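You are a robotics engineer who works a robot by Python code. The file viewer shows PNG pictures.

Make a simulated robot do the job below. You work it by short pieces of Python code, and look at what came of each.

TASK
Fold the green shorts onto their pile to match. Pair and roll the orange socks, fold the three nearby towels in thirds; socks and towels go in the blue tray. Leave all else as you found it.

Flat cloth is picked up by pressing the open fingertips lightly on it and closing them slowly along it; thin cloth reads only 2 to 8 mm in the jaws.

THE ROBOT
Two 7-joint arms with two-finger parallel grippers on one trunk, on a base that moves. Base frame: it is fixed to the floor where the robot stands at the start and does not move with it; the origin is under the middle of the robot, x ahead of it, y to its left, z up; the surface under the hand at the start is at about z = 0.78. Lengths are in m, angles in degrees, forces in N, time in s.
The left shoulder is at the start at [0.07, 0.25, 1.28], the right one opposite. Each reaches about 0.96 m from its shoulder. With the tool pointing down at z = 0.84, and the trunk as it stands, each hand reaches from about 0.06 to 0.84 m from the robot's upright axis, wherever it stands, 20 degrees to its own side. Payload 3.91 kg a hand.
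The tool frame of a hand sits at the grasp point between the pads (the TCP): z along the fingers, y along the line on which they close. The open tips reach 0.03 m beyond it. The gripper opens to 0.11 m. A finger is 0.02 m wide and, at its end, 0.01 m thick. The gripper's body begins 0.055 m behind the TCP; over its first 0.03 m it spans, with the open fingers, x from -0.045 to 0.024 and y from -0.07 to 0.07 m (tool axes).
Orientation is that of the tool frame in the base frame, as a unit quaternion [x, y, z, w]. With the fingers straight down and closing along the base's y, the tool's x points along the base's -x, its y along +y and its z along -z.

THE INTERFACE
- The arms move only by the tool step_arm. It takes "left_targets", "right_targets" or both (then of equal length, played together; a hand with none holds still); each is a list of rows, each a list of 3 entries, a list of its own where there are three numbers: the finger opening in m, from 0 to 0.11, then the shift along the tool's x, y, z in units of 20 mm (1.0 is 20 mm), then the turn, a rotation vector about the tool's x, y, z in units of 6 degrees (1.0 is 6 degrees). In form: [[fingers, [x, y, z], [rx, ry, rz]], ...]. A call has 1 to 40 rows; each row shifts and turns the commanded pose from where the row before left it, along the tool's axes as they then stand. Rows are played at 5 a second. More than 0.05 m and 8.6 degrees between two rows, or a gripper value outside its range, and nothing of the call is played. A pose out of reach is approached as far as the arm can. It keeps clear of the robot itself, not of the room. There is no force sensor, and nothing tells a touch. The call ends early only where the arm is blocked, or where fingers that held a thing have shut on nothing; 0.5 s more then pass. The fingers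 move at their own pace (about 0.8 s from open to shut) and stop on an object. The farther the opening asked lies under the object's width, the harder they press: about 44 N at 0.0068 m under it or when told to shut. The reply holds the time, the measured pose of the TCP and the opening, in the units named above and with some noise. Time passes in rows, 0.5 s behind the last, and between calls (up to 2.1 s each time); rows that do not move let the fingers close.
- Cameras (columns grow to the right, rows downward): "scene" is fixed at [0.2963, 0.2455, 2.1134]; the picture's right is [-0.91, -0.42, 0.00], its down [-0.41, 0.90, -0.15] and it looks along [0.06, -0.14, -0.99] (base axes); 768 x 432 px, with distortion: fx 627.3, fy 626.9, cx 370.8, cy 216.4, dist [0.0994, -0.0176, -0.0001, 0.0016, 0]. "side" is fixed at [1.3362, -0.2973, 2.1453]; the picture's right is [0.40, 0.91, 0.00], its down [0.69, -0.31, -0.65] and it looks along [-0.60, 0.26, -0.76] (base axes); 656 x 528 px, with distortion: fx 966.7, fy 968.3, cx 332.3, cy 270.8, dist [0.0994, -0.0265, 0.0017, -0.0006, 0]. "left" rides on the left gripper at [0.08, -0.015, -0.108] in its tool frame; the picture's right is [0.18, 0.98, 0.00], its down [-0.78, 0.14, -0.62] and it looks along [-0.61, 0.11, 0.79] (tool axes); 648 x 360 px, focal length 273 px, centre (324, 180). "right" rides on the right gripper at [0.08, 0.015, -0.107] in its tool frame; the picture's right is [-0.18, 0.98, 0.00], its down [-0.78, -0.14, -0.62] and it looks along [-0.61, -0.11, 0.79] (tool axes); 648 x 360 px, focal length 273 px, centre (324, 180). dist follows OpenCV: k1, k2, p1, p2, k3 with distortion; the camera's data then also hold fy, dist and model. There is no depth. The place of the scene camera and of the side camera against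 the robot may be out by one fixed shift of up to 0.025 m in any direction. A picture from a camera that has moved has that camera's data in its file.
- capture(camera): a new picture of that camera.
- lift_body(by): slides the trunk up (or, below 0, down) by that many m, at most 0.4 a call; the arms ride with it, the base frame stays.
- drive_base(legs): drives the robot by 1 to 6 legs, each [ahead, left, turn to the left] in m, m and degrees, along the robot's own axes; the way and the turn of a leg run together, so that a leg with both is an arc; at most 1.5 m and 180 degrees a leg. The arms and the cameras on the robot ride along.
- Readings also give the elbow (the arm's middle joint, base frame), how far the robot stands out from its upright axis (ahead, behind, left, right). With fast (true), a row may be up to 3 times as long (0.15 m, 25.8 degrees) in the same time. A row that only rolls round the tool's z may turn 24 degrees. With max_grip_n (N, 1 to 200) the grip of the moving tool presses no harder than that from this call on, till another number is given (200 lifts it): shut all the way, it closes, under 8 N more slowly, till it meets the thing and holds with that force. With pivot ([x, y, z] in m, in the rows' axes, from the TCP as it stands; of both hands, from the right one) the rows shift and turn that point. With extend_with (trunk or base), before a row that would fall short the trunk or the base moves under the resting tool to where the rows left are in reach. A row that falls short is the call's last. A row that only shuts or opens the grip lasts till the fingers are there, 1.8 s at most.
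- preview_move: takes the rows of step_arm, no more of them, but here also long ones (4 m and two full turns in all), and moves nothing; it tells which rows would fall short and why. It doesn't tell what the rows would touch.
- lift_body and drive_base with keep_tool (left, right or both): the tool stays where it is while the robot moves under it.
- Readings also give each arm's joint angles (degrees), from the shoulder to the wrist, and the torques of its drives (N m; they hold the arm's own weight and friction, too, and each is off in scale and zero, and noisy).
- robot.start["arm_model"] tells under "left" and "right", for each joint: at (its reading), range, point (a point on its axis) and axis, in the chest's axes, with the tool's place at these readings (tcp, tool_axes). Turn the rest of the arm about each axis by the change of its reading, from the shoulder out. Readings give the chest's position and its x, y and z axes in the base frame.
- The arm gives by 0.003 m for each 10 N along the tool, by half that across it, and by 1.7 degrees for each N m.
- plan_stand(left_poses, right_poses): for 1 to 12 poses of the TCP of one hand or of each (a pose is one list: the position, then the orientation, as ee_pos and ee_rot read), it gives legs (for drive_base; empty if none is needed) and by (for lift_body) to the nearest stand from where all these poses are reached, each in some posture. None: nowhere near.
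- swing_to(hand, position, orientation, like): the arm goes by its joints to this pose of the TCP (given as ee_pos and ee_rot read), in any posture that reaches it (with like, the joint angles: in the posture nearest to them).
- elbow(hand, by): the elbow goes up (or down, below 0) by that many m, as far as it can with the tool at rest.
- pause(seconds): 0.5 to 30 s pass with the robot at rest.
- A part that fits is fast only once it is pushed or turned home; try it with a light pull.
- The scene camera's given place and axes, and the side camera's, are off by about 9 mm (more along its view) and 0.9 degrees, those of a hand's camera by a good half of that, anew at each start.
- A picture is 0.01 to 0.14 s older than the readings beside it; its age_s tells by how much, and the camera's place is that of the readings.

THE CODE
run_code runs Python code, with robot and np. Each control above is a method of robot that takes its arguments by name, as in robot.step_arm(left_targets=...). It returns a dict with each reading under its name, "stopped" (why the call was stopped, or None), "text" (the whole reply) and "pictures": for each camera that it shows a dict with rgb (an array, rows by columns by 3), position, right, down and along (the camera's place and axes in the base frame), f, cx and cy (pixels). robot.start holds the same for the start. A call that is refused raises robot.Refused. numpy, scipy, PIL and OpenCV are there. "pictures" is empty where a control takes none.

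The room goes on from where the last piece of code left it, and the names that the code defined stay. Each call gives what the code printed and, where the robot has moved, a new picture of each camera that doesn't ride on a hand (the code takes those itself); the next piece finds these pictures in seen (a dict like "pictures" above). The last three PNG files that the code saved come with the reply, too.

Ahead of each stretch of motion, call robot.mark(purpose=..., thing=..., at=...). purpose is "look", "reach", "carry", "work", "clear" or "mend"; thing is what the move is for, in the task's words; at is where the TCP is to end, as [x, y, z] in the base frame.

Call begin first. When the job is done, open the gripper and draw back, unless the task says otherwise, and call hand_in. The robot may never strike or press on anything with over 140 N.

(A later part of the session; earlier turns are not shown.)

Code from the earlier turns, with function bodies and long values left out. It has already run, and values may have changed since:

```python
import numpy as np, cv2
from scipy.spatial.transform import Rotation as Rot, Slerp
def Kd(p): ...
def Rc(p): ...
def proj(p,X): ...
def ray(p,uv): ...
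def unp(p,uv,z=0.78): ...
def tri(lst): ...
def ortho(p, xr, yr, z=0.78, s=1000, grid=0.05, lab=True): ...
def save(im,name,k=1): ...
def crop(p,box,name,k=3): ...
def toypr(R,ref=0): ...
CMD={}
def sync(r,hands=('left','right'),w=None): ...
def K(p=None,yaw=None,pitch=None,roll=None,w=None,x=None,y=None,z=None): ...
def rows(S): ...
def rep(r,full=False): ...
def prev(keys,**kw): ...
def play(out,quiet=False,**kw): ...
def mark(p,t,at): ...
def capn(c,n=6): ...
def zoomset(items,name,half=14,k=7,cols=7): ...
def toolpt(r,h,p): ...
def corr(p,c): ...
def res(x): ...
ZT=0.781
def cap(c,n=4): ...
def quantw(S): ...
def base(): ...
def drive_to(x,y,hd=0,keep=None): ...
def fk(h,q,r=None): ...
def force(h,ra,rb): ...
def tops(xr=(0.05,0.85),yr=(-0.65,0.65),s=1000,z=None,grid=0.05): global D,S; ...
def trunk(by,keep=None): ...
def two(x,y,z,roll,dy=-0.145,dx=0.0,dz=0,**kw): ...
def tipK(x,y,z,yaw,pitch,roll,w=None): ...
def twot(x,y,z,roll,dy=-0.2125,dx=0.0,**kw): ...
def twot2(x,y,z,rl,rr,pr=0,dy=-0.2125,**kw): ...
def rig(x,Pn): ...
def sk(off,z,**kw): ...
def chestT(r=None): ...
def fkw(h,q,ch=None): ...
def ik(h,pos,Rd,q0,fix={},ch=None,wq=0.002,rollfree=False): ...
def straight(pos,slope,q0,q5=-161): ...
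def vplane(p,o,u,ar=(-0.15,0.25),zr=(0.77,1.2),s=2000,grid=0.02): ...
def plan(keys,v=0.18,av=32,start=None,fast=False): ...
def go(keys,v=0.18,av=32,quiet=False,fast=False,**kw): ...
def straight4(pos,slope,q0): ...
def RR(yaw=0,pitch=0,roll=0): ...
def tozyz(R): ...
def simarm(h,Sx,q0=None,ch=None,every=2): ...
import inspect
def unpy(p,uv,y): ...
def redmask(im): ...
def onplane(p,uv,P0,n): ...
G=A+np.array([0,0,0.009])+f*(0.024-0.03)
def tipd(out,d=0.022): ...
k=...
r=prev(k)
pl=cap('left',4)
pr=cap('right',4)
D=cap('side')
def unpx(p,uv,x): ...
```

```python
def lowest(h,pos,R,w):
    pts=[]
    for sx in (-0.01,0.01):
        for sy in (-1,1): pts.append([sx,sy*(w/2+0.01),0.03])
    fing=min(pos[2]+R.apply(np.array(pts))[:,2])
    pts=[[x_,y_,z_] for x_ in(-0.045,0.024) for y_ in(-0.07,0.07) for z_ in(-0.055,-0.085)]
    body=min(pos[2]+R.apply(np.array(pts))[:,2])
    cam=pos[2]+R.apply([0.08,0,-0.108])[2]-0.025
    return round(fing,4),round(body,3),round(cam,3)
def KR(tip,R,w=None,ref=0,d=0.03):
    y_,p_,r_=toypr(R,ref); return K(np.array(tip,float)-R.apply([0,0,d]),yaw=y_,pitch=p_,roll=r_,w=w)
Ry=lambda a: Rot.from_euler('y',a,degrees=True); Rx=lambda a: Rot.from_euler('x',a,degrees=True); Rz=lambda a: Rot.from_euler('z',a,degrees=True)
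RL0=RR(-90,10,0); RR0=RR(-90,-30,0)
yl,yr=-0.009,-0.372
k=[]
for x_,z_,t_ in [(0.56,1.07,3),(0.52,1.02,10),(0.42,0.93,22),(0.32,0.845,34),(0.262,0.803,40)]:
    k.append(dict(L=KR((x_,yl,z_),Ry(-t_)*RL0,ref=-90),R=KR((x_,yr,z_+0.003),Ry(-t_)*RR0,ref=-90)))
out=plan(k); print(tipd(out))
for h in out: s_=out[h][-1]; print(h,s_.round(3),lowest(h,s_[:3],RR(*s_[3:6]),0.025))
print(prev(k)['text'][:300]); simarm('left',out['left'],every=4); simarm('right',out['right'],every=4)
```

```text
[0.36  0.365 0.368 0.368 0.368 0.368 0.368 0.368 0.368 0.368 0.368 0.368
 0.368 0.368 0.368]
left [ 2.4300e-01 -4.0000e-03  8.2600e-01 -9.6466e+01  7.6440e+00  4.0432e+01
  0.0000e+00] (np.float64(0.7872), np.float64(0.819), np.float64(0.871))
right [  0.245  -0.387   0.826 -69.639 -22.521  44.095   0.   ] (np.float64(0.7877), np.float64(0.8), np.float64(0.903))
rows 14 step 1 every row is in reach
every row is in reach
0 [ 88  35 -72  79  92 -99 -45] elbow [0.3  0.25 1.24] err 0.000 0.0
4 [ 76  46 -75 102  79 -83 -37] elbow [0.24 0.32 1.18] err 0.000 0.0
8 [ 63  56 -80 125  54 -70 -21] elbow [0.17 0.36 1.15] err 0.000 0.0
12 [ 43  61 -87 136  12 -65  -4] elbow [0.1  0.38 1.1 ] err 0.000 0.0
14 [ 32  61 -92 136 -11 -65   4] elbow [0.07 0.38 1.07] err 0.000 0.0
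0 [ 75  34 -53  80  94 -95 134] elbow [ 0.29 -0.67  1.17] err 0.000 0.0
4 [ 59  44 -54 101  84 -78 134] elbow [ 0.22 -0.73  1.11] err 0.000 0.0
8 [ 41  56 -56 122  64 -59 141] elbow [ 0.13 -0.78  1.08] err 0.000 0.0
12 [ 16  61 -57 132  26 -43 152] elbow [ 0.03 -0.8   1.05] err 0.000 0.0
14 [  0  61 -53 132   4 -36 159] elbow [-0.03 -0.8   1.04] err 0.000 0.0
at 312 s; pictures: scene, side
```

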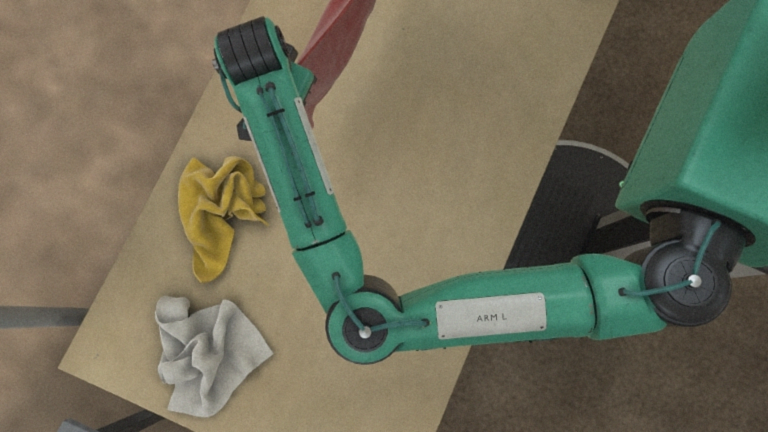

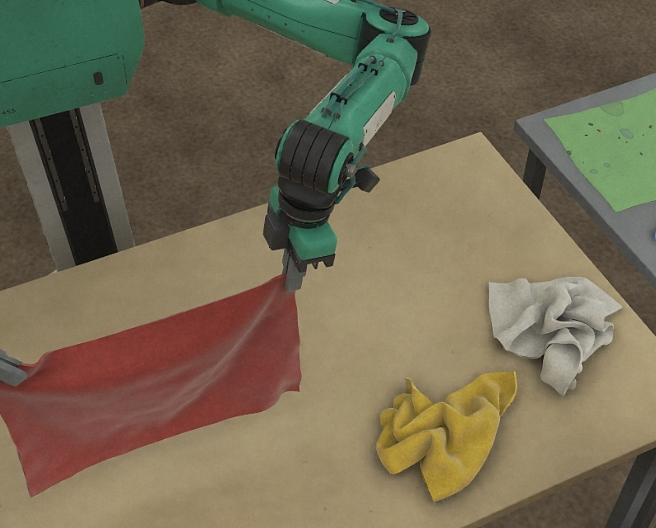

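```python
mark('work','red towel',[0.243,-0.004,0.826])
go(k,v=0.18)
tops(xr=(0.1,0.7),yr=(-0.5,0.15),s=1400)
```

```text
t=315.5 stopped=None
 left pos [ 0.2435 -0.0037  0.8253] ypr [-96.6   7.8  40.1] w 0.0027 | err [ 0.5  0.1 -0.3] | q [ 34  61 -93 136 -10 -66   4]
 right pos [ 0.2454 -0.3875  0.8261] ypr [-69.8 -22.4  43.8] w 0.0039 | err [ 0.1 -0.5  0.2] | q [ -2  60 -52 133   5 -36 157]
at 316 s; pictures: scene, side, o1.png, o2.png
```

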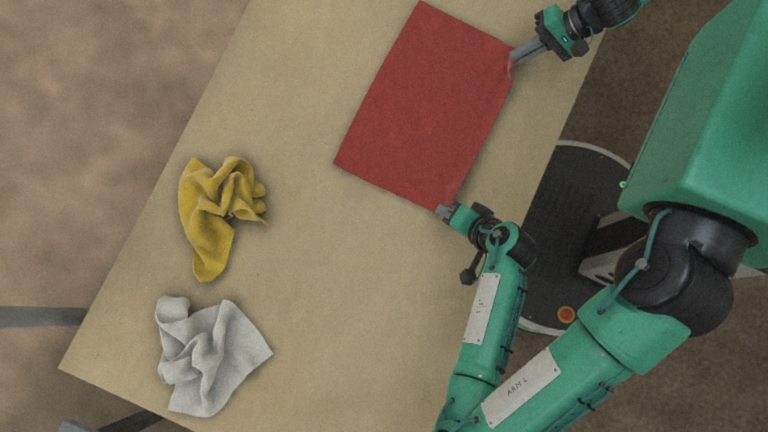

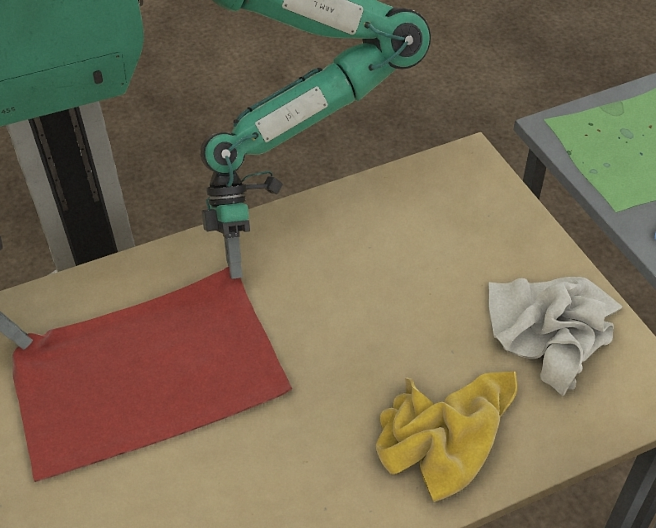

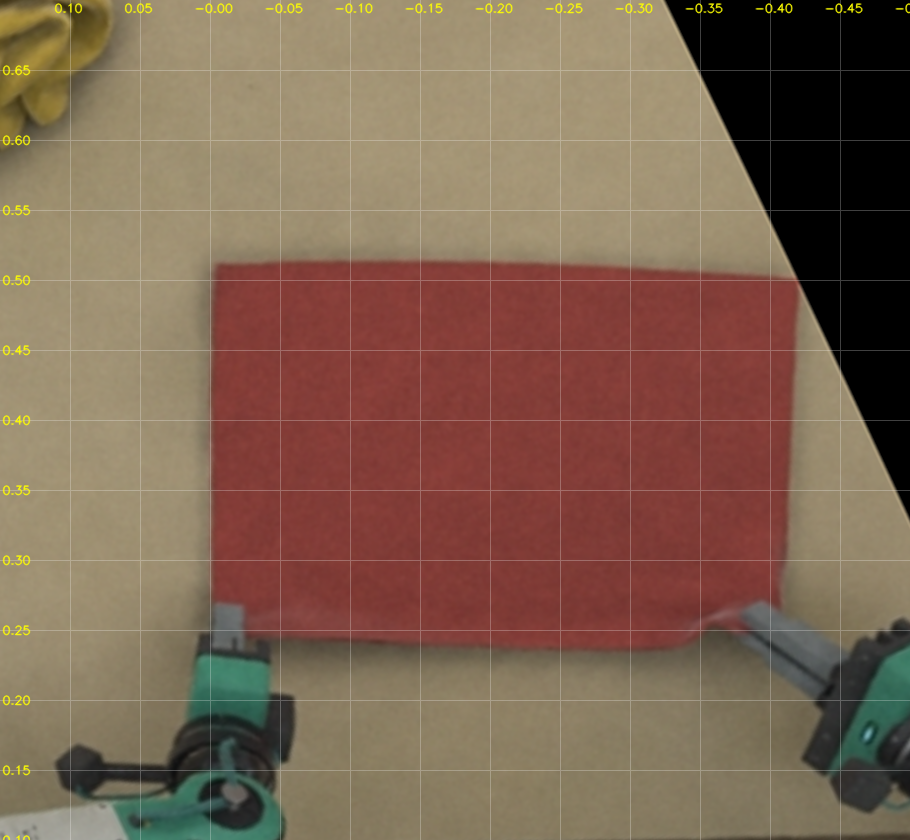

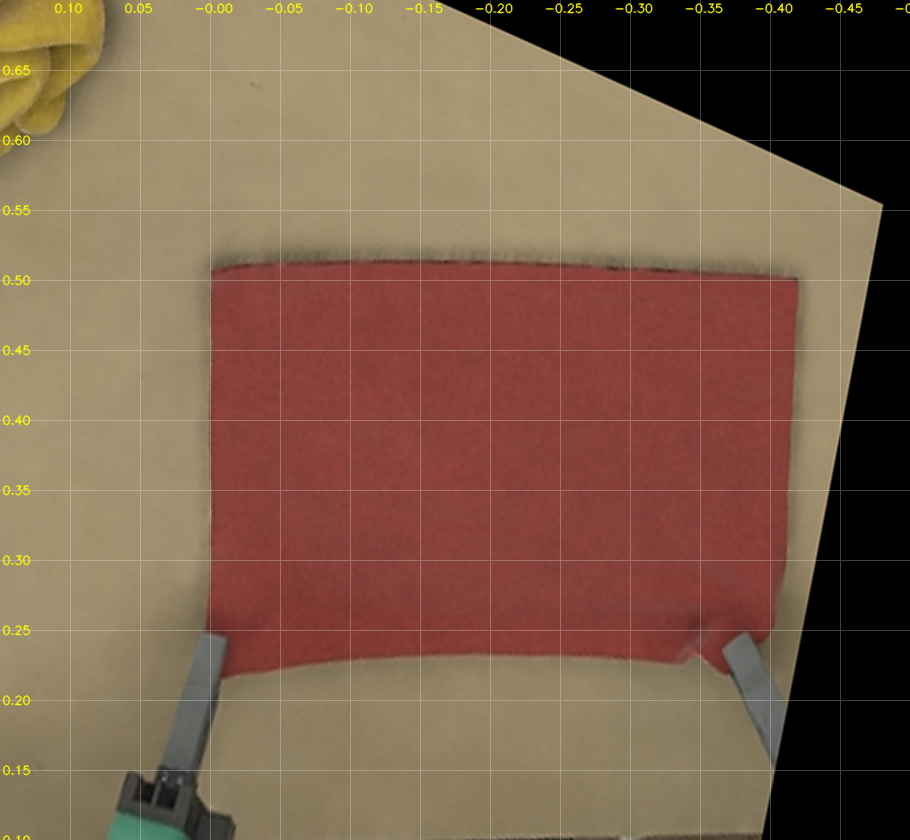

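```python
pR=CMD['right'][:3].copy(); fR=RR(*CMD['right'][3:6]).apply([0,0,1])
k=[dict(R=K(w=0.024),t=0.4),dict(R=K(pR-fR*0.04+[0,0,-0.004]),v=0.1),dict(R=K((0.27,-0.36,0.92),yaw=-50,pitch=-10,roll=25,w=0.034)),dict(R=K((0.485,-0.06,0.89),yaw=0,pitch=0,roll=0)),dict(R=K((0.499,-0.029,0.85)))]
print(prev(k)['text'][:300]); simarm('right',plan(k)['right'],every=4)
kk=[dict(R=K((0.499,-0.029,0.81),yaw=0,pitch=0,roll=0))]; print(prev(k+kk)['text'][:300])
```

```text
rows 21 step 1 every row is in reach
every row is in reach
0 [ -1  60 -52 132   5 -36 157] elbow [-0.04 -0.8   1.03] err 0.000 0.0
4 [ -6  66 -49 137   3 -35 161] elbow [-0.05 -0.82  1.07] err 0.000 0.0
8 [ 25  60 -58 140  43 -63 130] elbow [ 0.06 -0.8   1.06] err 0.000 0.0
12 [ 45  39 -66 124  59 -86 110] elbow [ 0.19 -0.7   1.03] err 0.000 0.0
16 [ 60  13 -75  92  63 -94  84] elbow [ 0.3  -0.53  1.06] err 0.000 0.0
20 [ 65 -10 -79  56  61 -88  64] elbow [ 0.31 -0.37  1.09] err 0.000 0.0
21 [ 64 -15 -80  46  61 -84  60] elbow [ 0.3  -0.34  1.09] err 0.000 0.0
rows 22 step 1 every row is in reach
every row is in reach
at 316 s; pictures: scene, side
```

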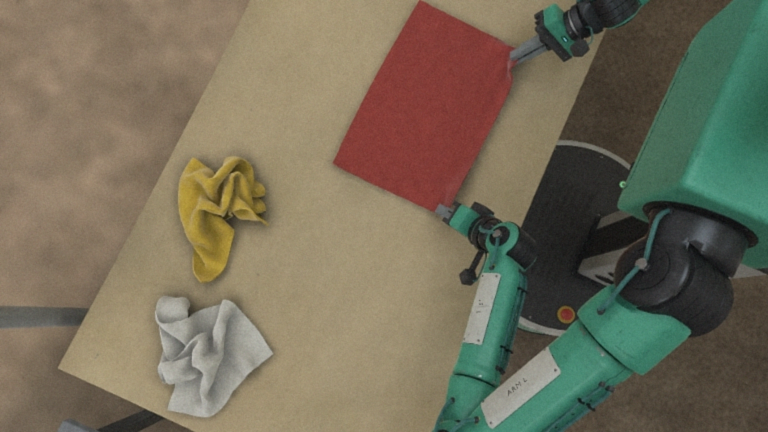

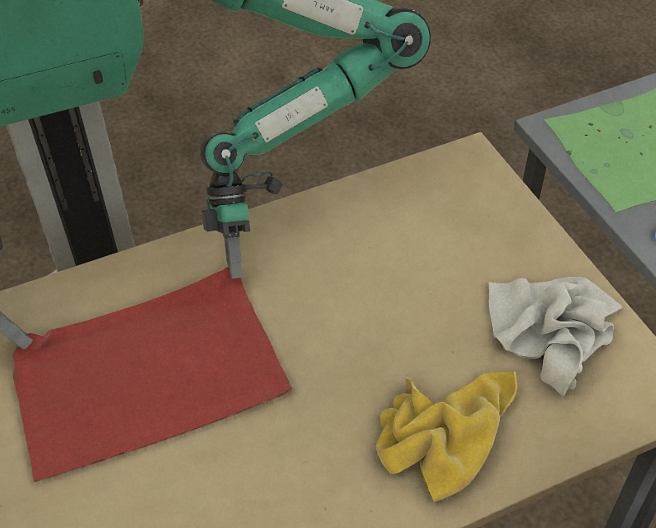

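```python
mark('reach','red towel',[0.499,-0.029,0.81])
go(k,v=0.22)
tops(xr=(0.1,0.7),yr=(-0.5,0.15),s=1400)
pr=cap('right',4); save(ortho(pr,(0.42,0.58),(-0.12,0.06),z=ZT+.004,s=4000,grid=0.02),'h.png')
```

```text
t=325.3 stopped=None
 left pos [ 0.2429 -0.0036  0.8256] ypr [-96.6   7.6  40.4] w 0.0027 | err [-0.1  0.2 -0. ] | q [ 33  61 -94 137 -11 -66   4]
 right pos [ 0.4988 -0.0292  0.8504] ypr [ 0.2 -0.2 -0.1] w 0.0337 | err [-0.2 -0.2  0.4] | q [ 63 -14 -77  49  57 -86  60]
at 325 s; pictures: scene, side, o1.png, o2.png, h.png
```

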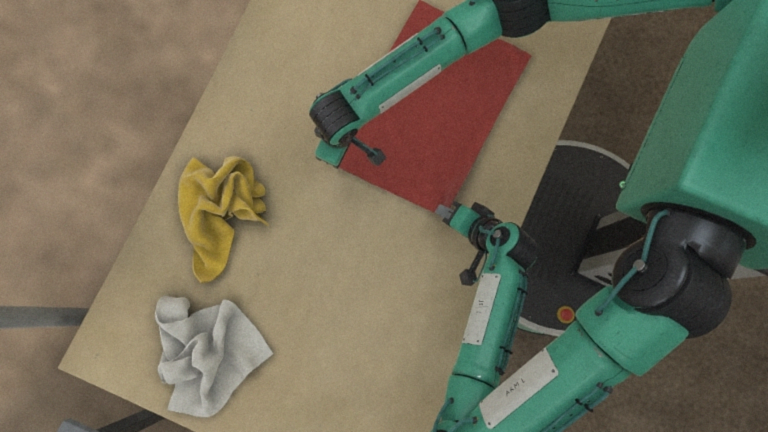

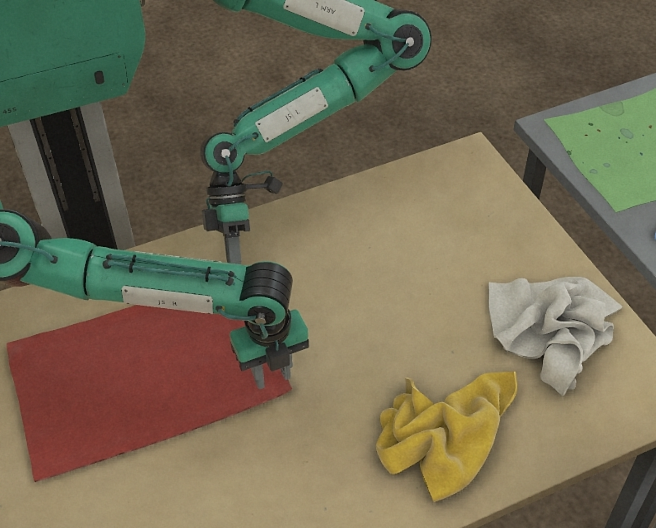

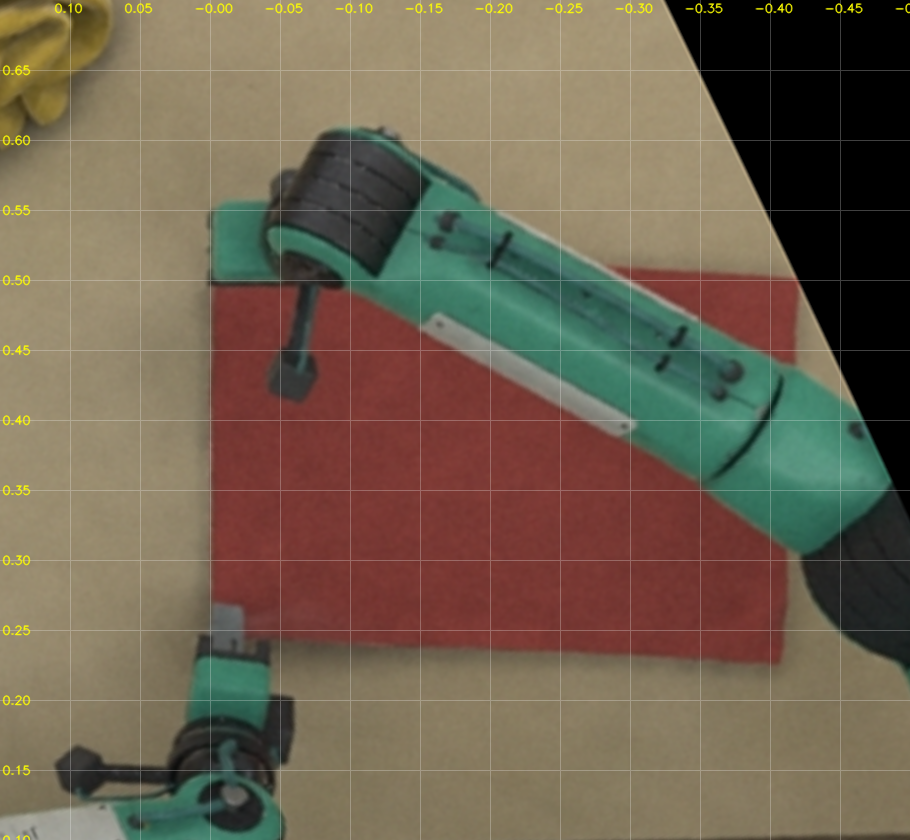

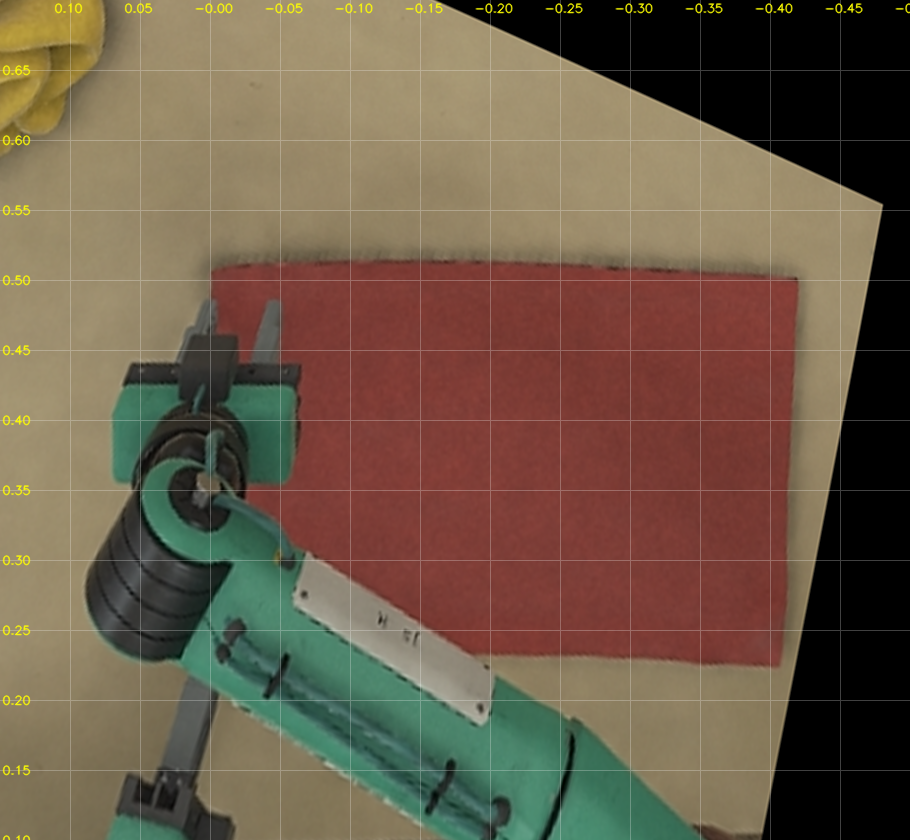

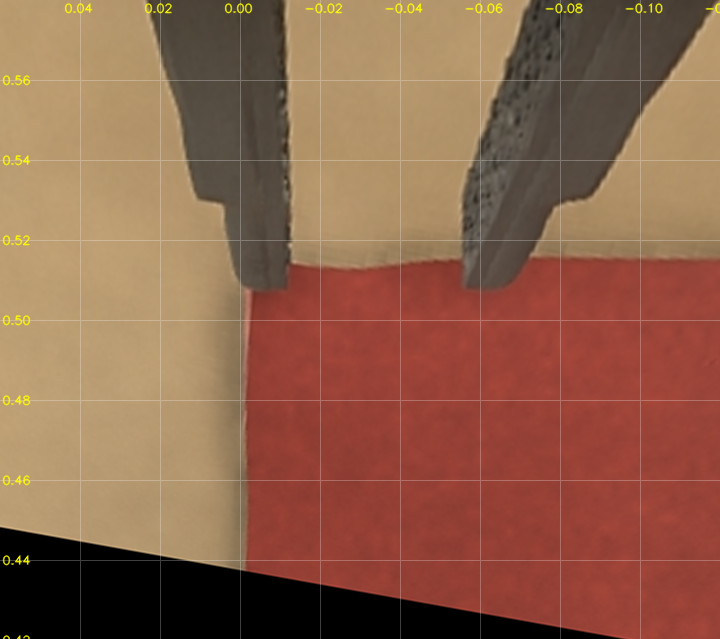

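```python
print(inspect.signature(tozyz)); Rl=RR(*CMD['left'][3:6]); zl=tozyz(Rl); print(zl, CMD['left'])
```

```text
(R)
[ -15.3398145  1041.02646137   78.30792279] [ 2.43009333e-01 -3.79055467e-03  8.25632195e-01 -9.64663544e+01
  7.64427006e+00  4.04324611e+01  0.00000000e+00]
at 325 s; pictures: none, as the robot has not moved
```

```python
CMD['left'][3:6]=zl
def KZ(tip,yaw,tilt,roll,w=None,d=0.03):
    R=RR(yaw,1000+tilt,roll); return K(np.array(tip,float)-R.apply([0,0,d]),yaw=yaw,pitch=1000+tilt,roll=roll,w=w)
def arc(y0,y1,z0,z1,h,u):
    th=np.pi*u; return (y0+y1)/2+(y0-y1)/2*np.cos(th), z0+(z1-z0)*u+h*np.sin(th)
kp=[dict(R=K((0.502,-0.027,0.822),w=0.032),v=0.1),dict(R=K((0.502,-0.027,0.8105)),v=0.04,stop=True),dict(R=K((0.502,-0.038,0.8105),w=0.0),t=1.4),dict(R=K(w=0.0),t=0.2)]
kf=[]
for u in (0.15,0.33,0.5,0.67,0.85,1.0):
    yL,zL=arc(-0.009,-0.256,0.803,0.808,0.085,u); yR,zR=arc(-0.038,-0.232,0.783,0.803,0.072,u)
    kf.append(dict(L=KZ((0.262-0.008*u,yL,zL),-15+25*u,41+14*np.sin(np.pi*u),78+145*u),
                   R=KR((0.502-0.002*u,yR,zR),RR(0,0,42*u),ref=0),av=60))
out=plan(kp+kf,fast=True)
print(tipd(out))
for h in out: s_=out[h][-1]; print(h,s_.round(3),lowest(h,s_[:3],RR(*s_[3:6]),0.024))
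print(min(lowest('left',s_[:3],RR(*s_[3:6]),0.004)[1] for s_ in out['left']))
simarm('left',out['left'],every=3); simarm('right',out['right'],every=3)
```

```text
[0.244 0.245 0.246 0.247 0.247 0.247 0.247 0.247 0.247 0.248 0.248 0.248
 0.248 0.249 0.25  0.25  0.25  0.251 0.251 0.251 0.251 0.252 0.252 0.252]
left [ 2.350e-01 -2.590e-01  8.310e-01  1.000e+01  1.041e+03  2.230e+02
  0.000e+00] (np.float64(0.7934), np.float64(0.819), np.float64(0.926))
right [ 0.5   -0.252  0.825  0.    -0.    42.     0.   ] (np.float64(0.7883), np.float64(0.819), np.float64(0.881))
0.819
0 [ 34  61 -93 136 -10 -66   4] elbow [0.07 0.38 1.07] err 0.000 0.0
3 [ 34  61 -93 136 -10 -66   4] elbow [0.07 0.38 1.07] err 0.000 0.0
6 [ 34  61 -93 136 -10 -66   4] elbow [0.07 0.38 1.07] err 0.000 0.0
9 [ 34  61 -93 136 -10 -66   4] elbow [0.07 0.38 1.07] err 0.000 0.0
12 [ 34  61 -94 137 -12 -68   1] elbow [0.08 0.38 1.07] err 0.000 0.0
15 [  40   48 -102  143  -22  -91  -32] elbow [0.13 0.32 1.03] err 0.000 0.0
18 [  46   23 -107  135  -16 -114  -62] elbow [0.22 0.18 0.99] err 0.000 0.0
21 [  33   11  -94  121  -17 -115 -107] elbow [0.17 0.1  0.92] err 0.000 0.0
23 [  36    8  -96  114   -5 -113 -121] elbow [0.19 0.08 0.92] err 0.000 0.0
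0 [ 63 -15 -77  47  57 -86  60] elbow [ 0.3  -0.34  1.08] err 0.000 0.0
3 [ 61 -17 -78  40  56 -81  56] elbow [ 0.29 -0.32  1.07] err 0.000 0.0
6 [ 61 -16 -78  41  56 -81  57] elbow [ 0.29 -0.33  1.07] err 0.000 0.0
9 [ 60 -15 -78  42  56 -82  57] elbow [ 0.29 -0.33  1.07] err 0.000 0.0
12 [ 60 -13 -77  46  57 -82  58] elbow [ 0.29 -0.35  1.06] err 0.000 0.0
15 [ 59   1 -71  68  61 -82  60] elbow [ 0.3  -0.45  1.05] err 0.000 0.0
18 [ 54  15 -64  81  67 -78  55] elbow [ 0.28 -0.54  1.03] err 0.000 0.0
21 [ 47  24 -58  83  75 -69  43] elbow [ 0.24 -0.6   1.  ] err 0.000 0.0
23 [ 41  25 -55  80  80 -64  33] elbow [ 0.21 -0.61  0.98] err 0.000 0.0
at 325 s; pictures: none, as the robot has not moved
```

```python
def mk(hd1,t1,tm,rl):
    kf=[]
    for u in (0.15,0.33,0.5,0.67,0.85,1.0):
        yL,zL=arc(-0.009,-0.256,0.803,0.806,0.085,u); yR,zR=arc(-0.038,-0.232,0.783,0.803,0.072,u)
        kf.append(dict(L=KZ((0.262-0.008*u,yL,zL),-15+(hd1+15)*u,41+(t1-41)*u+tm*np.sin(np.pi*u),78+rl*u),
                   R=KR((0.502-0.002*u,yR,zR),RR(0,0,42*u),ref=0),av=60))
    return kf
for a_ in [(-5,40,4,135),(-10,36,6,135)]:
    kf=mk(*a_); out=plan(kp+kf,fast=True); print(a_); simarm('left',out['left'][10:],every=3)
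    s_=out['left'][-1]; print(RR(*s_[3:6]).as_matrix().round(2))
    print(prev(kp+kf)['text'][:300])
```

```text
(-5, 40, 4, 135)
0 [ 34  61 -93 136 -10 -66   4] elbow [0.07 0.38 1.07] err 0.000 0.0
3 [ 40  58 -97 142  -9 -75 -16] elbow [0.1  0.37 1.07] err 0.000 0.0
6 [  52   37 -106  143   -3  -98  -45] elbow [0.21 0.27 1.04] err 0.000 0.0
9 [  59   15 -111  132    8 -106  -68] elbow [0.29 0.13 1.04] err 0.000 0.0
12 [  64    4 -120  119   17  -99  -91] elbow [0.31 0.06 1.07] err 0.000 0.0
[[ 0.59 -0.49  0.64]
 [-0.6  -0.8  -0.06]
 [ 0.54 -0.35 -0.77]]
rows 29 step 1 left hand would fall short: row 17 (row 17: joint 4 at its end (1 is at the shoulder); short by 0.022 m and 8.0 degrees; another posture of the arm reaches the last pose; with extend_with the robot looks for a place from which the rows are in reach)
left hand would fall short: row 17 (row 17: joint 4 at its end (1 is at the shoulder); short by 0.022 m and 8.0 degrees; another posture of the arm reaches the last pose; with extend_with the robot looks for a place from which the rows are in reach)
(-10, 36, 6, 135)
0 [ 34  61 -93 136 -10 -66   4] elbow [0.07 0.38 1.07] err 0.000 0.0
3 [ 40  59 -98 142 -10 -75 -18] elbow [0.1  0.37 1.08] err 0.000 0.0
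6 [  54   38 -107  143   -3  -96  -46] elbow [0.22 0.27 1.05] err 0.000 0.0
9 [  62   16 -112  132   10 -102  -70] elbow [0.3  0.14 1.06] err 0.000 0.0
12 [  67    6 -121  120   21  -93  -94] elbow [0.32 0.07 1.08] err 0.000 0.0
[[ 0.57 -0.58  0.58]
 [-0.65 -0.75 -0.1 ]
 [ 0.49 -0.32 -0.81]]
rows 29 step 1 left hand would fall short: row 17 (row 17: joint 4 at its end (1 is at the shoulder); short by 0.022 m and 8.0 degrees; another posture of the arm reaches the last pose; with extend_with the robot looks for a place from which the rows are in reach)
left hand would fall short: row 17 (row 17: joint 4 at its end (1 is at the shoulder); short by 0.022 m and 8.0 degrees; another posture of the arm reaches the last pose; with extend_with the robot looks for a place from which the rows are in reach)
at 325 s; pictures: scene, side
```

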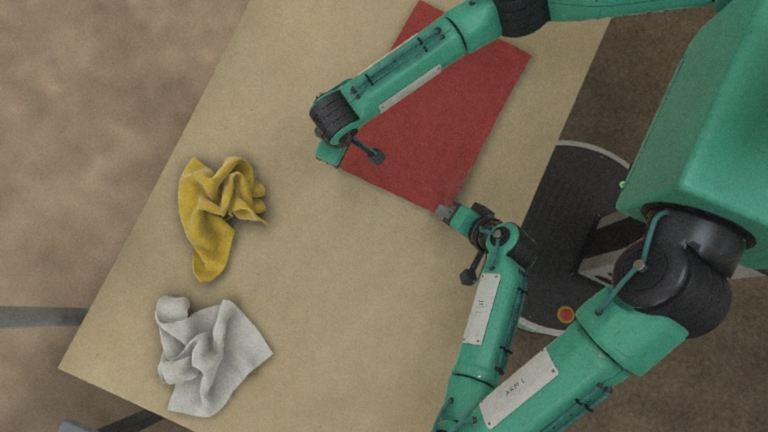

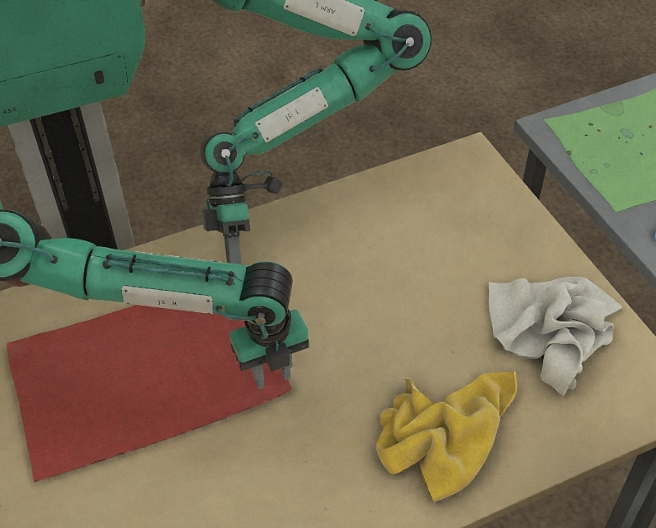

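```python
def mk(hd1,t1,tm,rl,hh=0.078):
    kf=[]
    for u in (0.15,0.33,0.5,0.67,0.85,1.0):
        yL,zL=arc(-0.009,-0.256,0.803,0.806,hh,u); yR,zR=arc(-0.038,-0.232,0.783,0.803,0.07,u)
        kf.append(dict(L=KZ((0.262-0.008*u,yL,zL),-15+(hd1+15)*u,41+(t1-41)*u+tm*np.sin(np.pi*u**0.7),78+rl*u),
                   R=KR((0.502-0.002*u,yR,zR),RR(0,0,42*u),ref=0),av=60))
    return kf
for a_ in [(5,36,-10,145),(10,34,-14,150),(0,34,-14,140)]:
    kf=mk(*a_); out=plan(kp+kf,fast=True); print(a_); simarm('left',out['left'][10:],every=2)
    print(prev(kp+kf)['text'][:200])
```

```text
(5, 36, -10, 145)
0 [ 34  61 -93 136 -10 -66   4] elbow [0.07 0.38 1.07] err 0.000 0.0
2 [ 39  60 -94 139  -2 -71  -6] elbow [0.09 0.38 1.08] err 0.000 0.0
4 [ 51  51 -97 143  15 -85 -30] elbow [0.16 0.34 1.08] err 0.000 0.0
6 [  59   36 -100  140   23  -97  -45] elbow [0.24 0.26 1.07] err 0.000 0.0
8 [  64   20 -105  133   27 -102  -59] elbow [0.3  0.16 1.07] err 0.000 0.0
10 [  67    8 -112  124   29 -102  -74] elbow [0.32 0.08 1.09] err 0.000 0.0
12 [  69    0 -121  116   30  -99  -89] elbow [0.33 0.02 1.1 ] err 0.000 0.0
rows 29 step 1 every row is in reach
every row is in reach
(10, 34, -14, 150)
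0 [ 34  61 -93 136 -10 -66   4] elbow [0.07 0.38 1.07] err 0.000 0.0
2 [ 36  60 -94 137  -6 -68   0] elbow [0.08 0.38 1.07] err 0.000 0.0
4 [ 50  54 -95 141  18 -82 -25] elbow [0.15 0.35 1.09] err 0.000 0.0
6 [ 58  41 -98 141  28 -93 -40] elbow [0.23 0.29 1.08] err 0.000 0.0
8 [  64   25 -102  135   34 -100  -54] elbow [0.29 0.2  1.08] err 0.000 0.0
10 [  67   12 -108  127   35 -101  -67] elbow [0.32 0.11 1.09] err 0.000 0.0
12 [  70    2 -117  118   35  -99  -83] elbow [0.33 0.04 1.1 ] err 0.000 0.0
13 [  70   -2 -121  115   35  -99  -89] elbow [0.33 0.01 1.11] err 0.000 0.0
rows 30 step 1 every row is in reach
every row is in reach
(0, 34, -14, 140)
0 [ 34  61 -93 136 -10 -66   4] elbow [0.07 0.38 1.07] err 0.000 0.0
2 [ 39  60 -94 138   1 -70  -6] elbow [0.09 0.38 1.08] err 0.000 0.0
4 [ 53  51 -96 142  22 -84 -30] elbow [0.17 0.34 1.09] err 0.000 0.0
6 [ 61  37 -99 140  30 -94 -45] elbow [0.24 0.27 1.08] err 0.000 0.0
8 [  65   22 -104  133   33  -98  -59] elbow [0.3  0.17 1.09] err 0.000 0.0
10 [  69    9 -112  125   32  -97  -73] elbow [0.32 0.09 1.1 ] err 0.000 0.0
12 [  71    1 -122  118   30  -95  -88] elbow [0.33 0.03 1.11] err 0.000 0.0
rows 29 step 1 every row is in reach
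every row is in reach
at 325 s; pictures: scene, side
```

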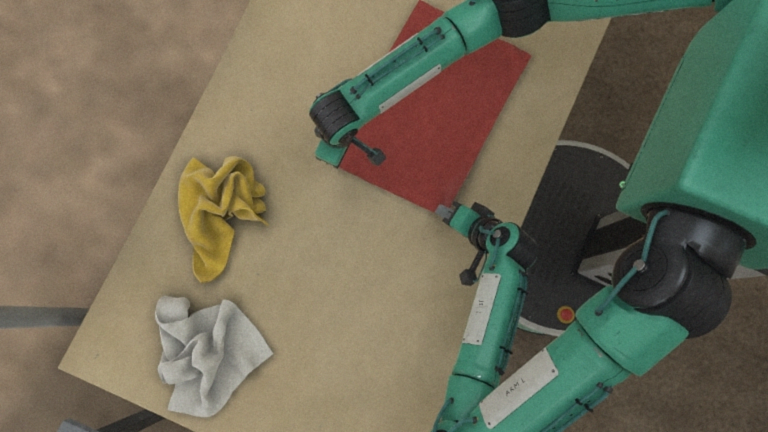

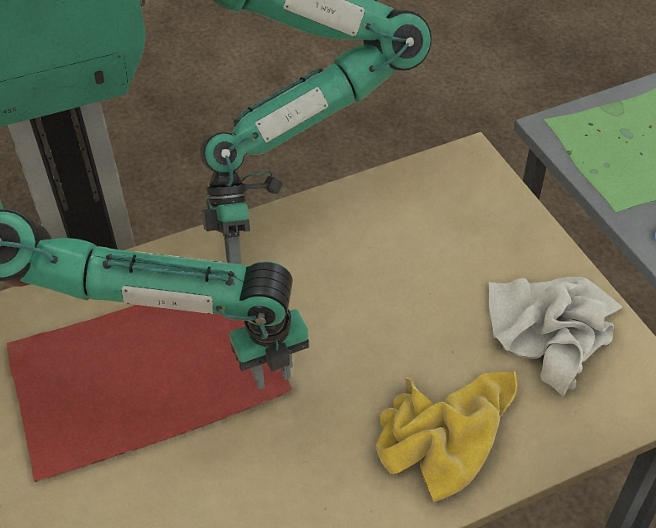

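```python
kf=mk(8,38,-12,172)
r=prev(kp+kf); print(r['text'][:200])
if 'every row' in r['text']:
    mark('work','red towel',[0.502,-0.038,0.8105])
    go(kp)
    pr=cap('right',4); save(pr['rgb'],'h.png',2)
```

```text
rows 33 step 1 every row is in reach
every row is in reach
t=327.6 stopped=None
 left pos [ 0.2429 -0.0029  0.8255] ypr [-96.6   7.6  40.4] w 0.0027 | err [-0.1  0.9 -0.1] | q [ 33  61 -93 136 -11 -66   4]
 right pos [ 0.5019 -0.0345  0.8157] ypr [0.1 0.3 0.3] w 0.0039 | err [-0.1  3.5  5.2] | q [ 61 -14 -79  45  57 -82  58]
at 328 s; pictures: scene, side, h.png
```

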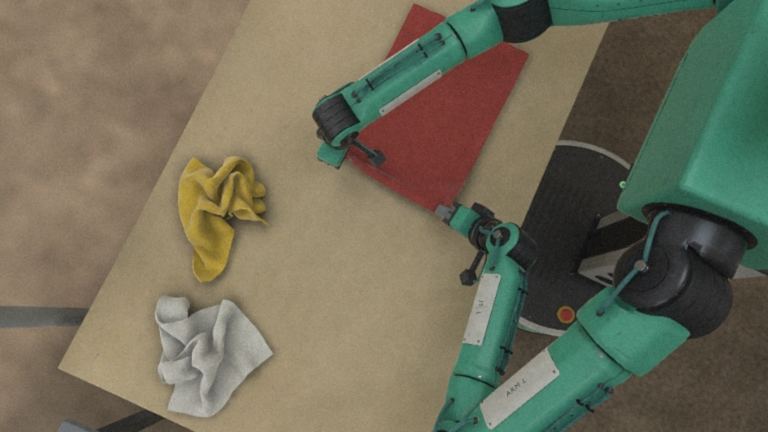

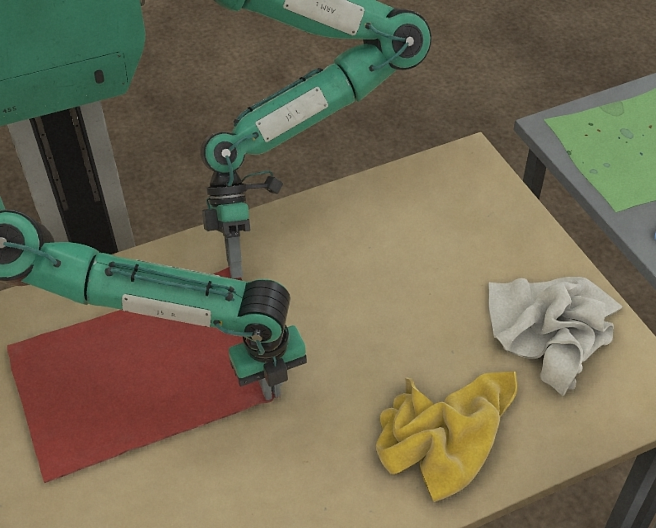

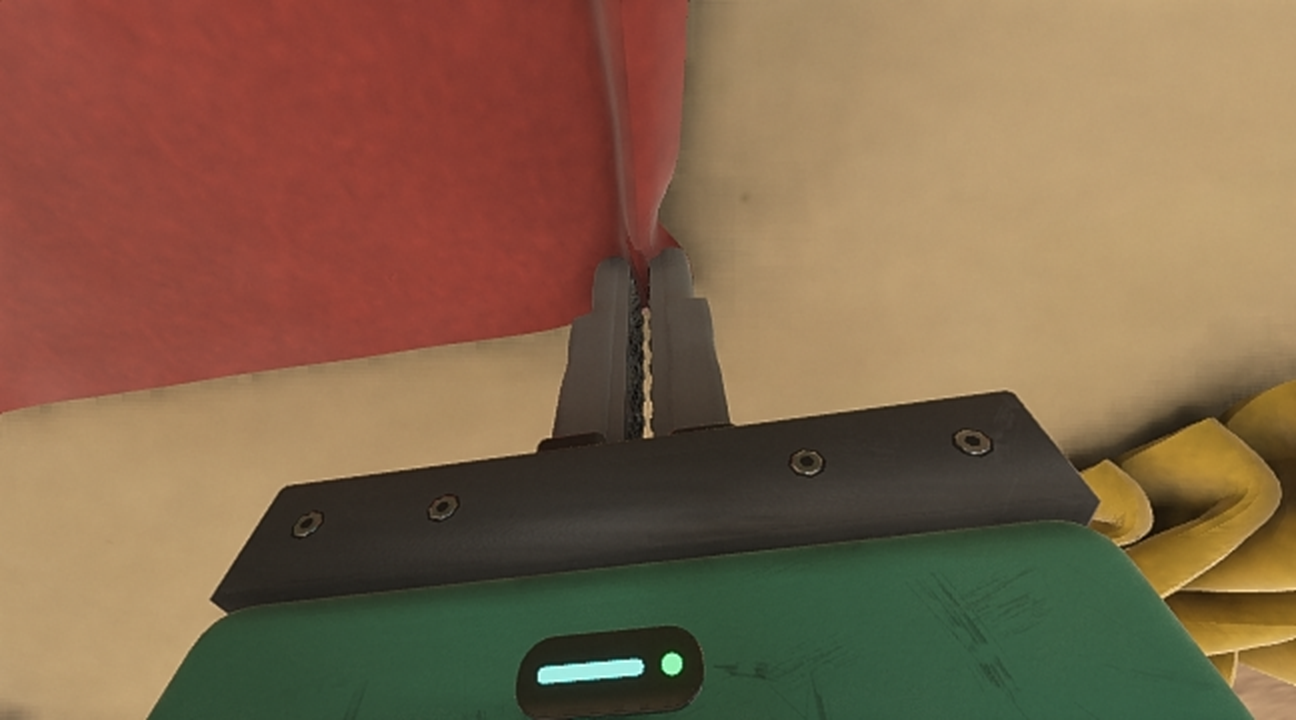

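```python
D=seen['side']; D=cap('side'); S=cap('scene')
print(unp(D,[(9,346),(44,481)],ZT+.004).round(3),unp(S,[(528,55),(415,4)],ZT+.004).round(3))
```

```text
[[ 0.232 -0.404  0.785]
 [ 0.506 -0.406  0.785]] [[ 0.232 -0.405  0.785]
 [ 0.505 -0.407  0.785]]
at 328 s; pictures: none, as the robot has not moved
```

```python
kf=[]
for u in (0.15,0.33,0.5,0.67,0.85,1.0):
    yL,zL=arc(-0.009,-0.249,0.803,0.806,0.078,u); yR,zR=arc(-0.036,-0.222,0.783,0.803,0.07,u)
    kf.append(dict(L=KZ((0.262-0.008*u,yL,zL),-15+23*u,41-3*u-12*np.sin(np.pi*u**0.7),78+172*u),
               R=KR((0.502-0.002*u,yR,zR),RR(0,0,42*u),ref=0),av=40))
r=prev(kf); print(r['text'][:200])
if 'every row' in r['text']:
    mark('work','red towel',[0.5,-0.242,0.825])
    go(kf)
    tops(xr=(0.1,0.7),yr=(-0.5,0.15),s=1400)
    pl=cap('left',4); pr=cap('right',4); save(np.vstack([pl['rgb'],pr['rgb']]),'h.png',2)
```

```text
rows 22 step 1 every row is in reach
every row is in reach
t=332.5 stopped=None
 left pos [ 0.2367 -0.2519  0.83  ] ypr [113.7 -11.9 -36.8] w 0.0027 | err [ 1.  -0.3  0.4] | q [  74   -5 -126  116   34  -99 -107]
 right pos [ 0.4995 -0.2436  0.8254] ypr [ 0.1 -0.2 41.8] w 0.0037 | err [-0.5 -1.5  0.1] | q [ 42  25 -57  80  80 -63  34]
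at 332 s; pictures: scene, side, o1.png, o2.png, h.png
```

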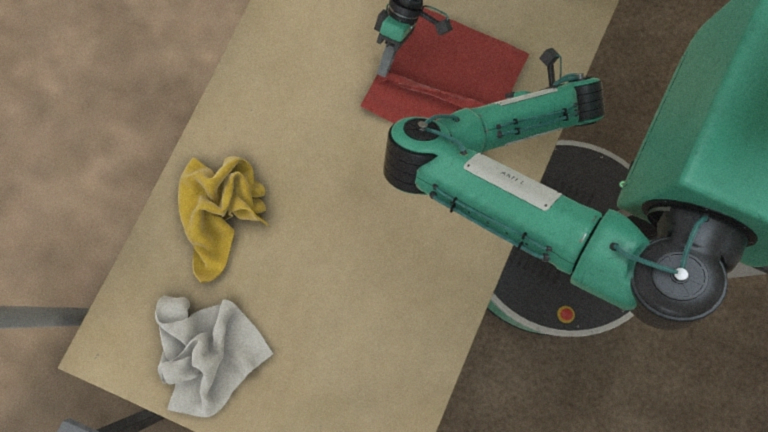

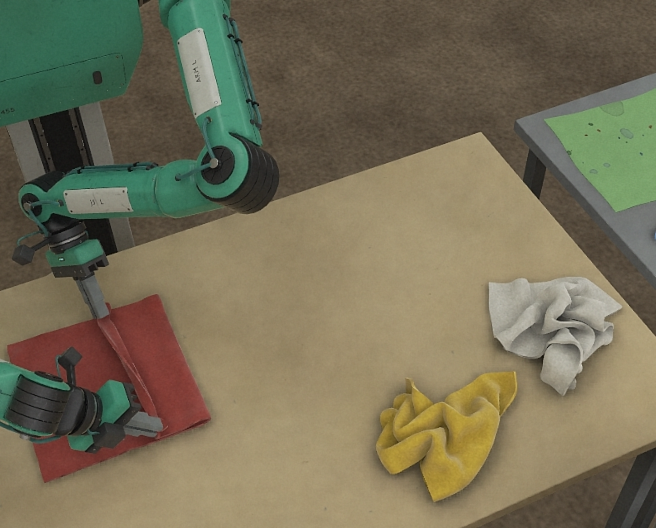

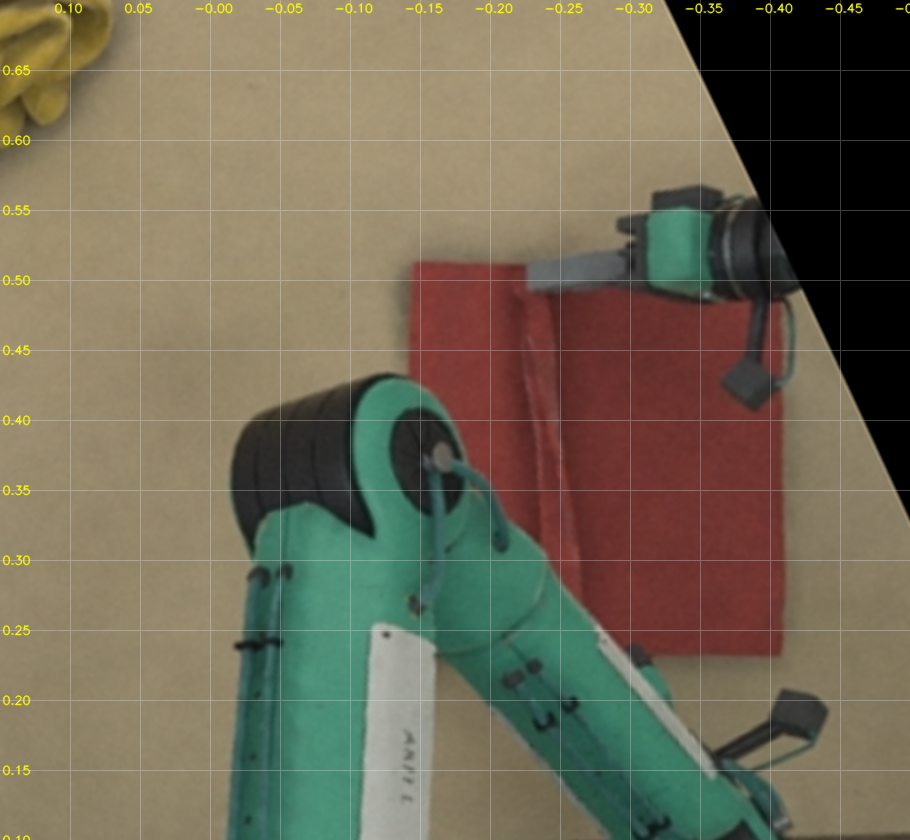

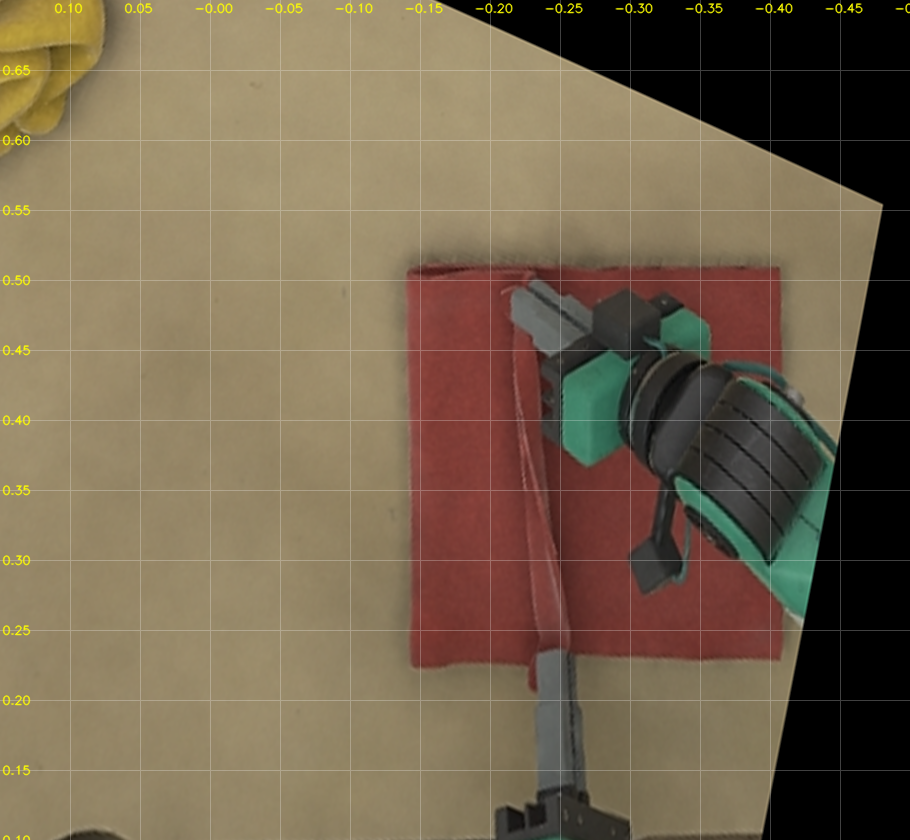

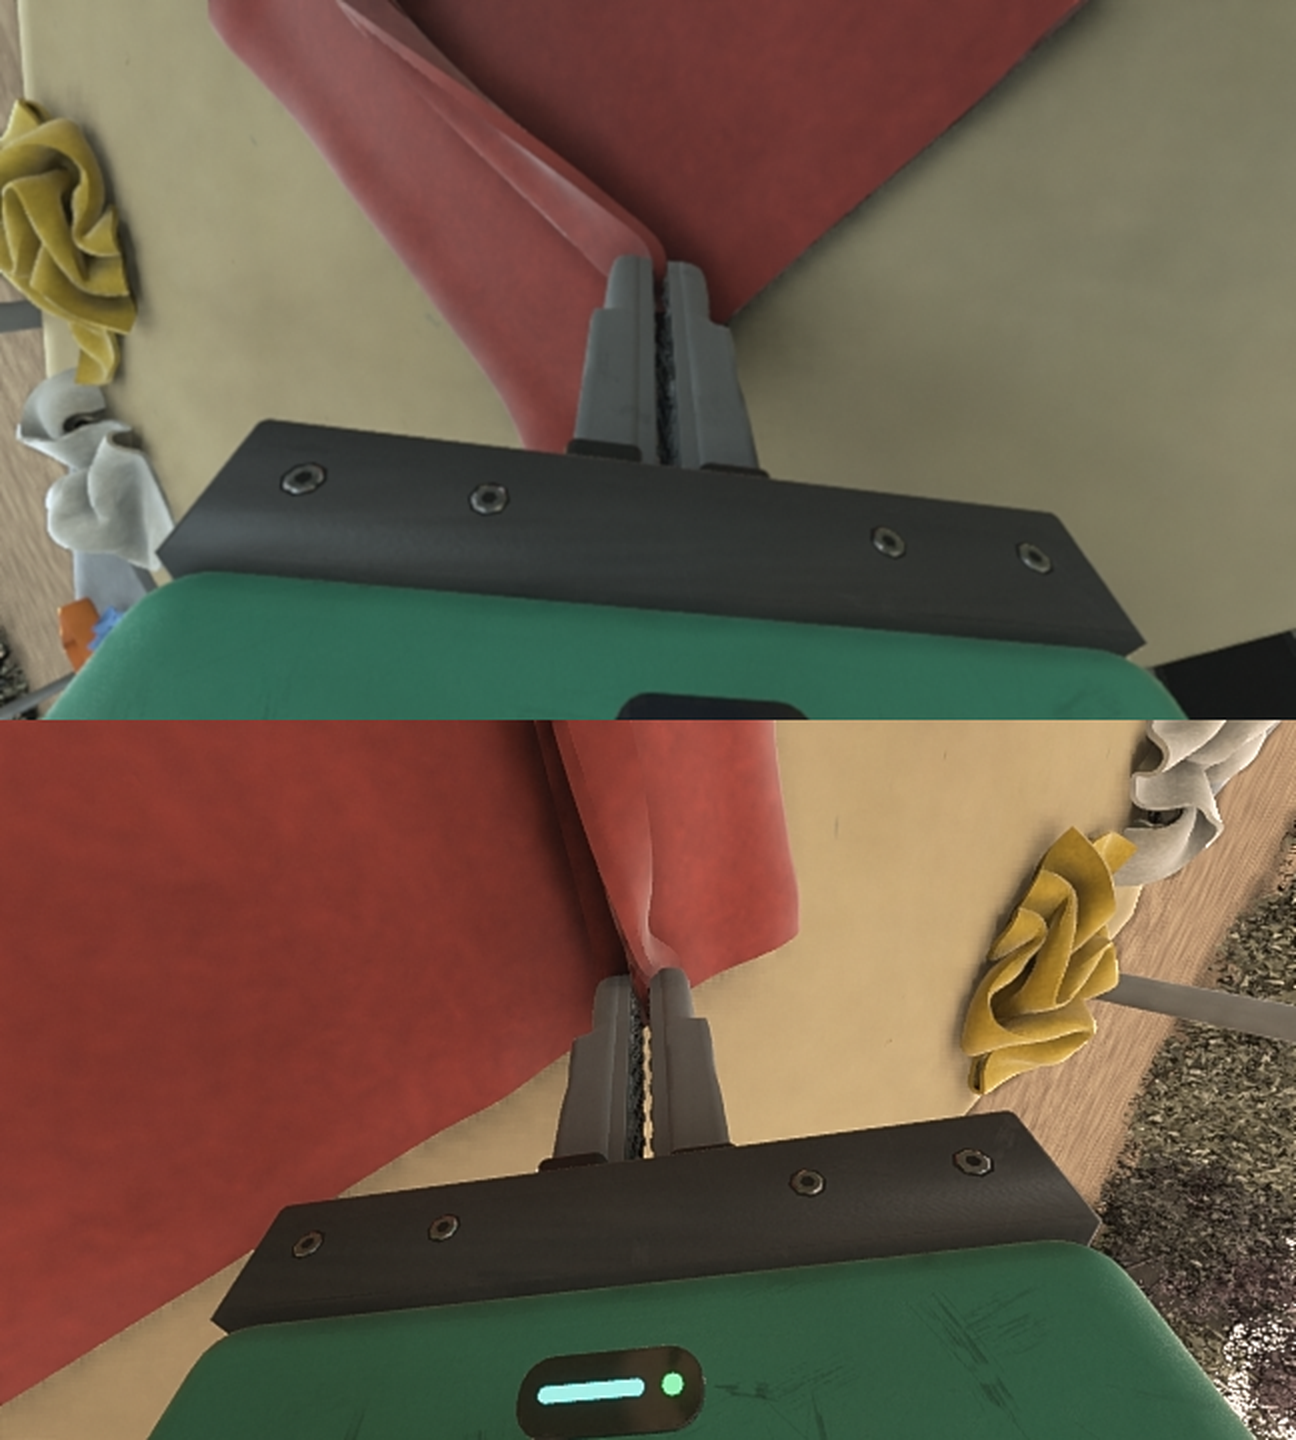

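```python
def flapkeys(seq):
    return [dict(L=KZ((0.254,yL,zL),8,38,250),R=KR((0.501,yR,zR),RR(0,0,42),ref=0)) for yL,zL,yR,zR in seq]
kc=flapkeys([(-0.215,0.845,-0.19,0.837),(-0.165,0.862,-0.145,0.845),(-0.195,0.84,-0.17,0.827),(-0.223,0.804,-0.196,0.803)])
r=prev(kc,v=0.1); print(r['text'][:200])
if 'every row' in r['text']:
    mark('work','red towel',[0.501,-0.216,0.825])
    go(kc,v=0.1)
    tops(xr=(0.1,0.7),yr=(-0.5,0.15),s=1400)
    pl=cap('left',4); pr=cap('right',4); save(np.vstack([pl['rgb'],pr['rgb']]),'h.png',1.5)
```

```text
rows 10 step 1 every row is in reach
every row is in reach
t=334.9 stopped=None
 left pos [ 0.2369 -0.2249  0.8283] ypr [113.7 -11.8 -36.9] w 0.0027 | err [1.2 0.7 0.7] | q [  74   -2 -128  120   33  -99 -106]
 right pos [ 0.5    -0.2165  0.8266] ypr [ 0.  -0.1 41.9] w 0.0037 | err [-1.  -0.4  1.3] | q [ 43  22 -58  80  79 -62  36]
at 335 s; pictures: scene, side, o1.png, o2.png, h.png
```

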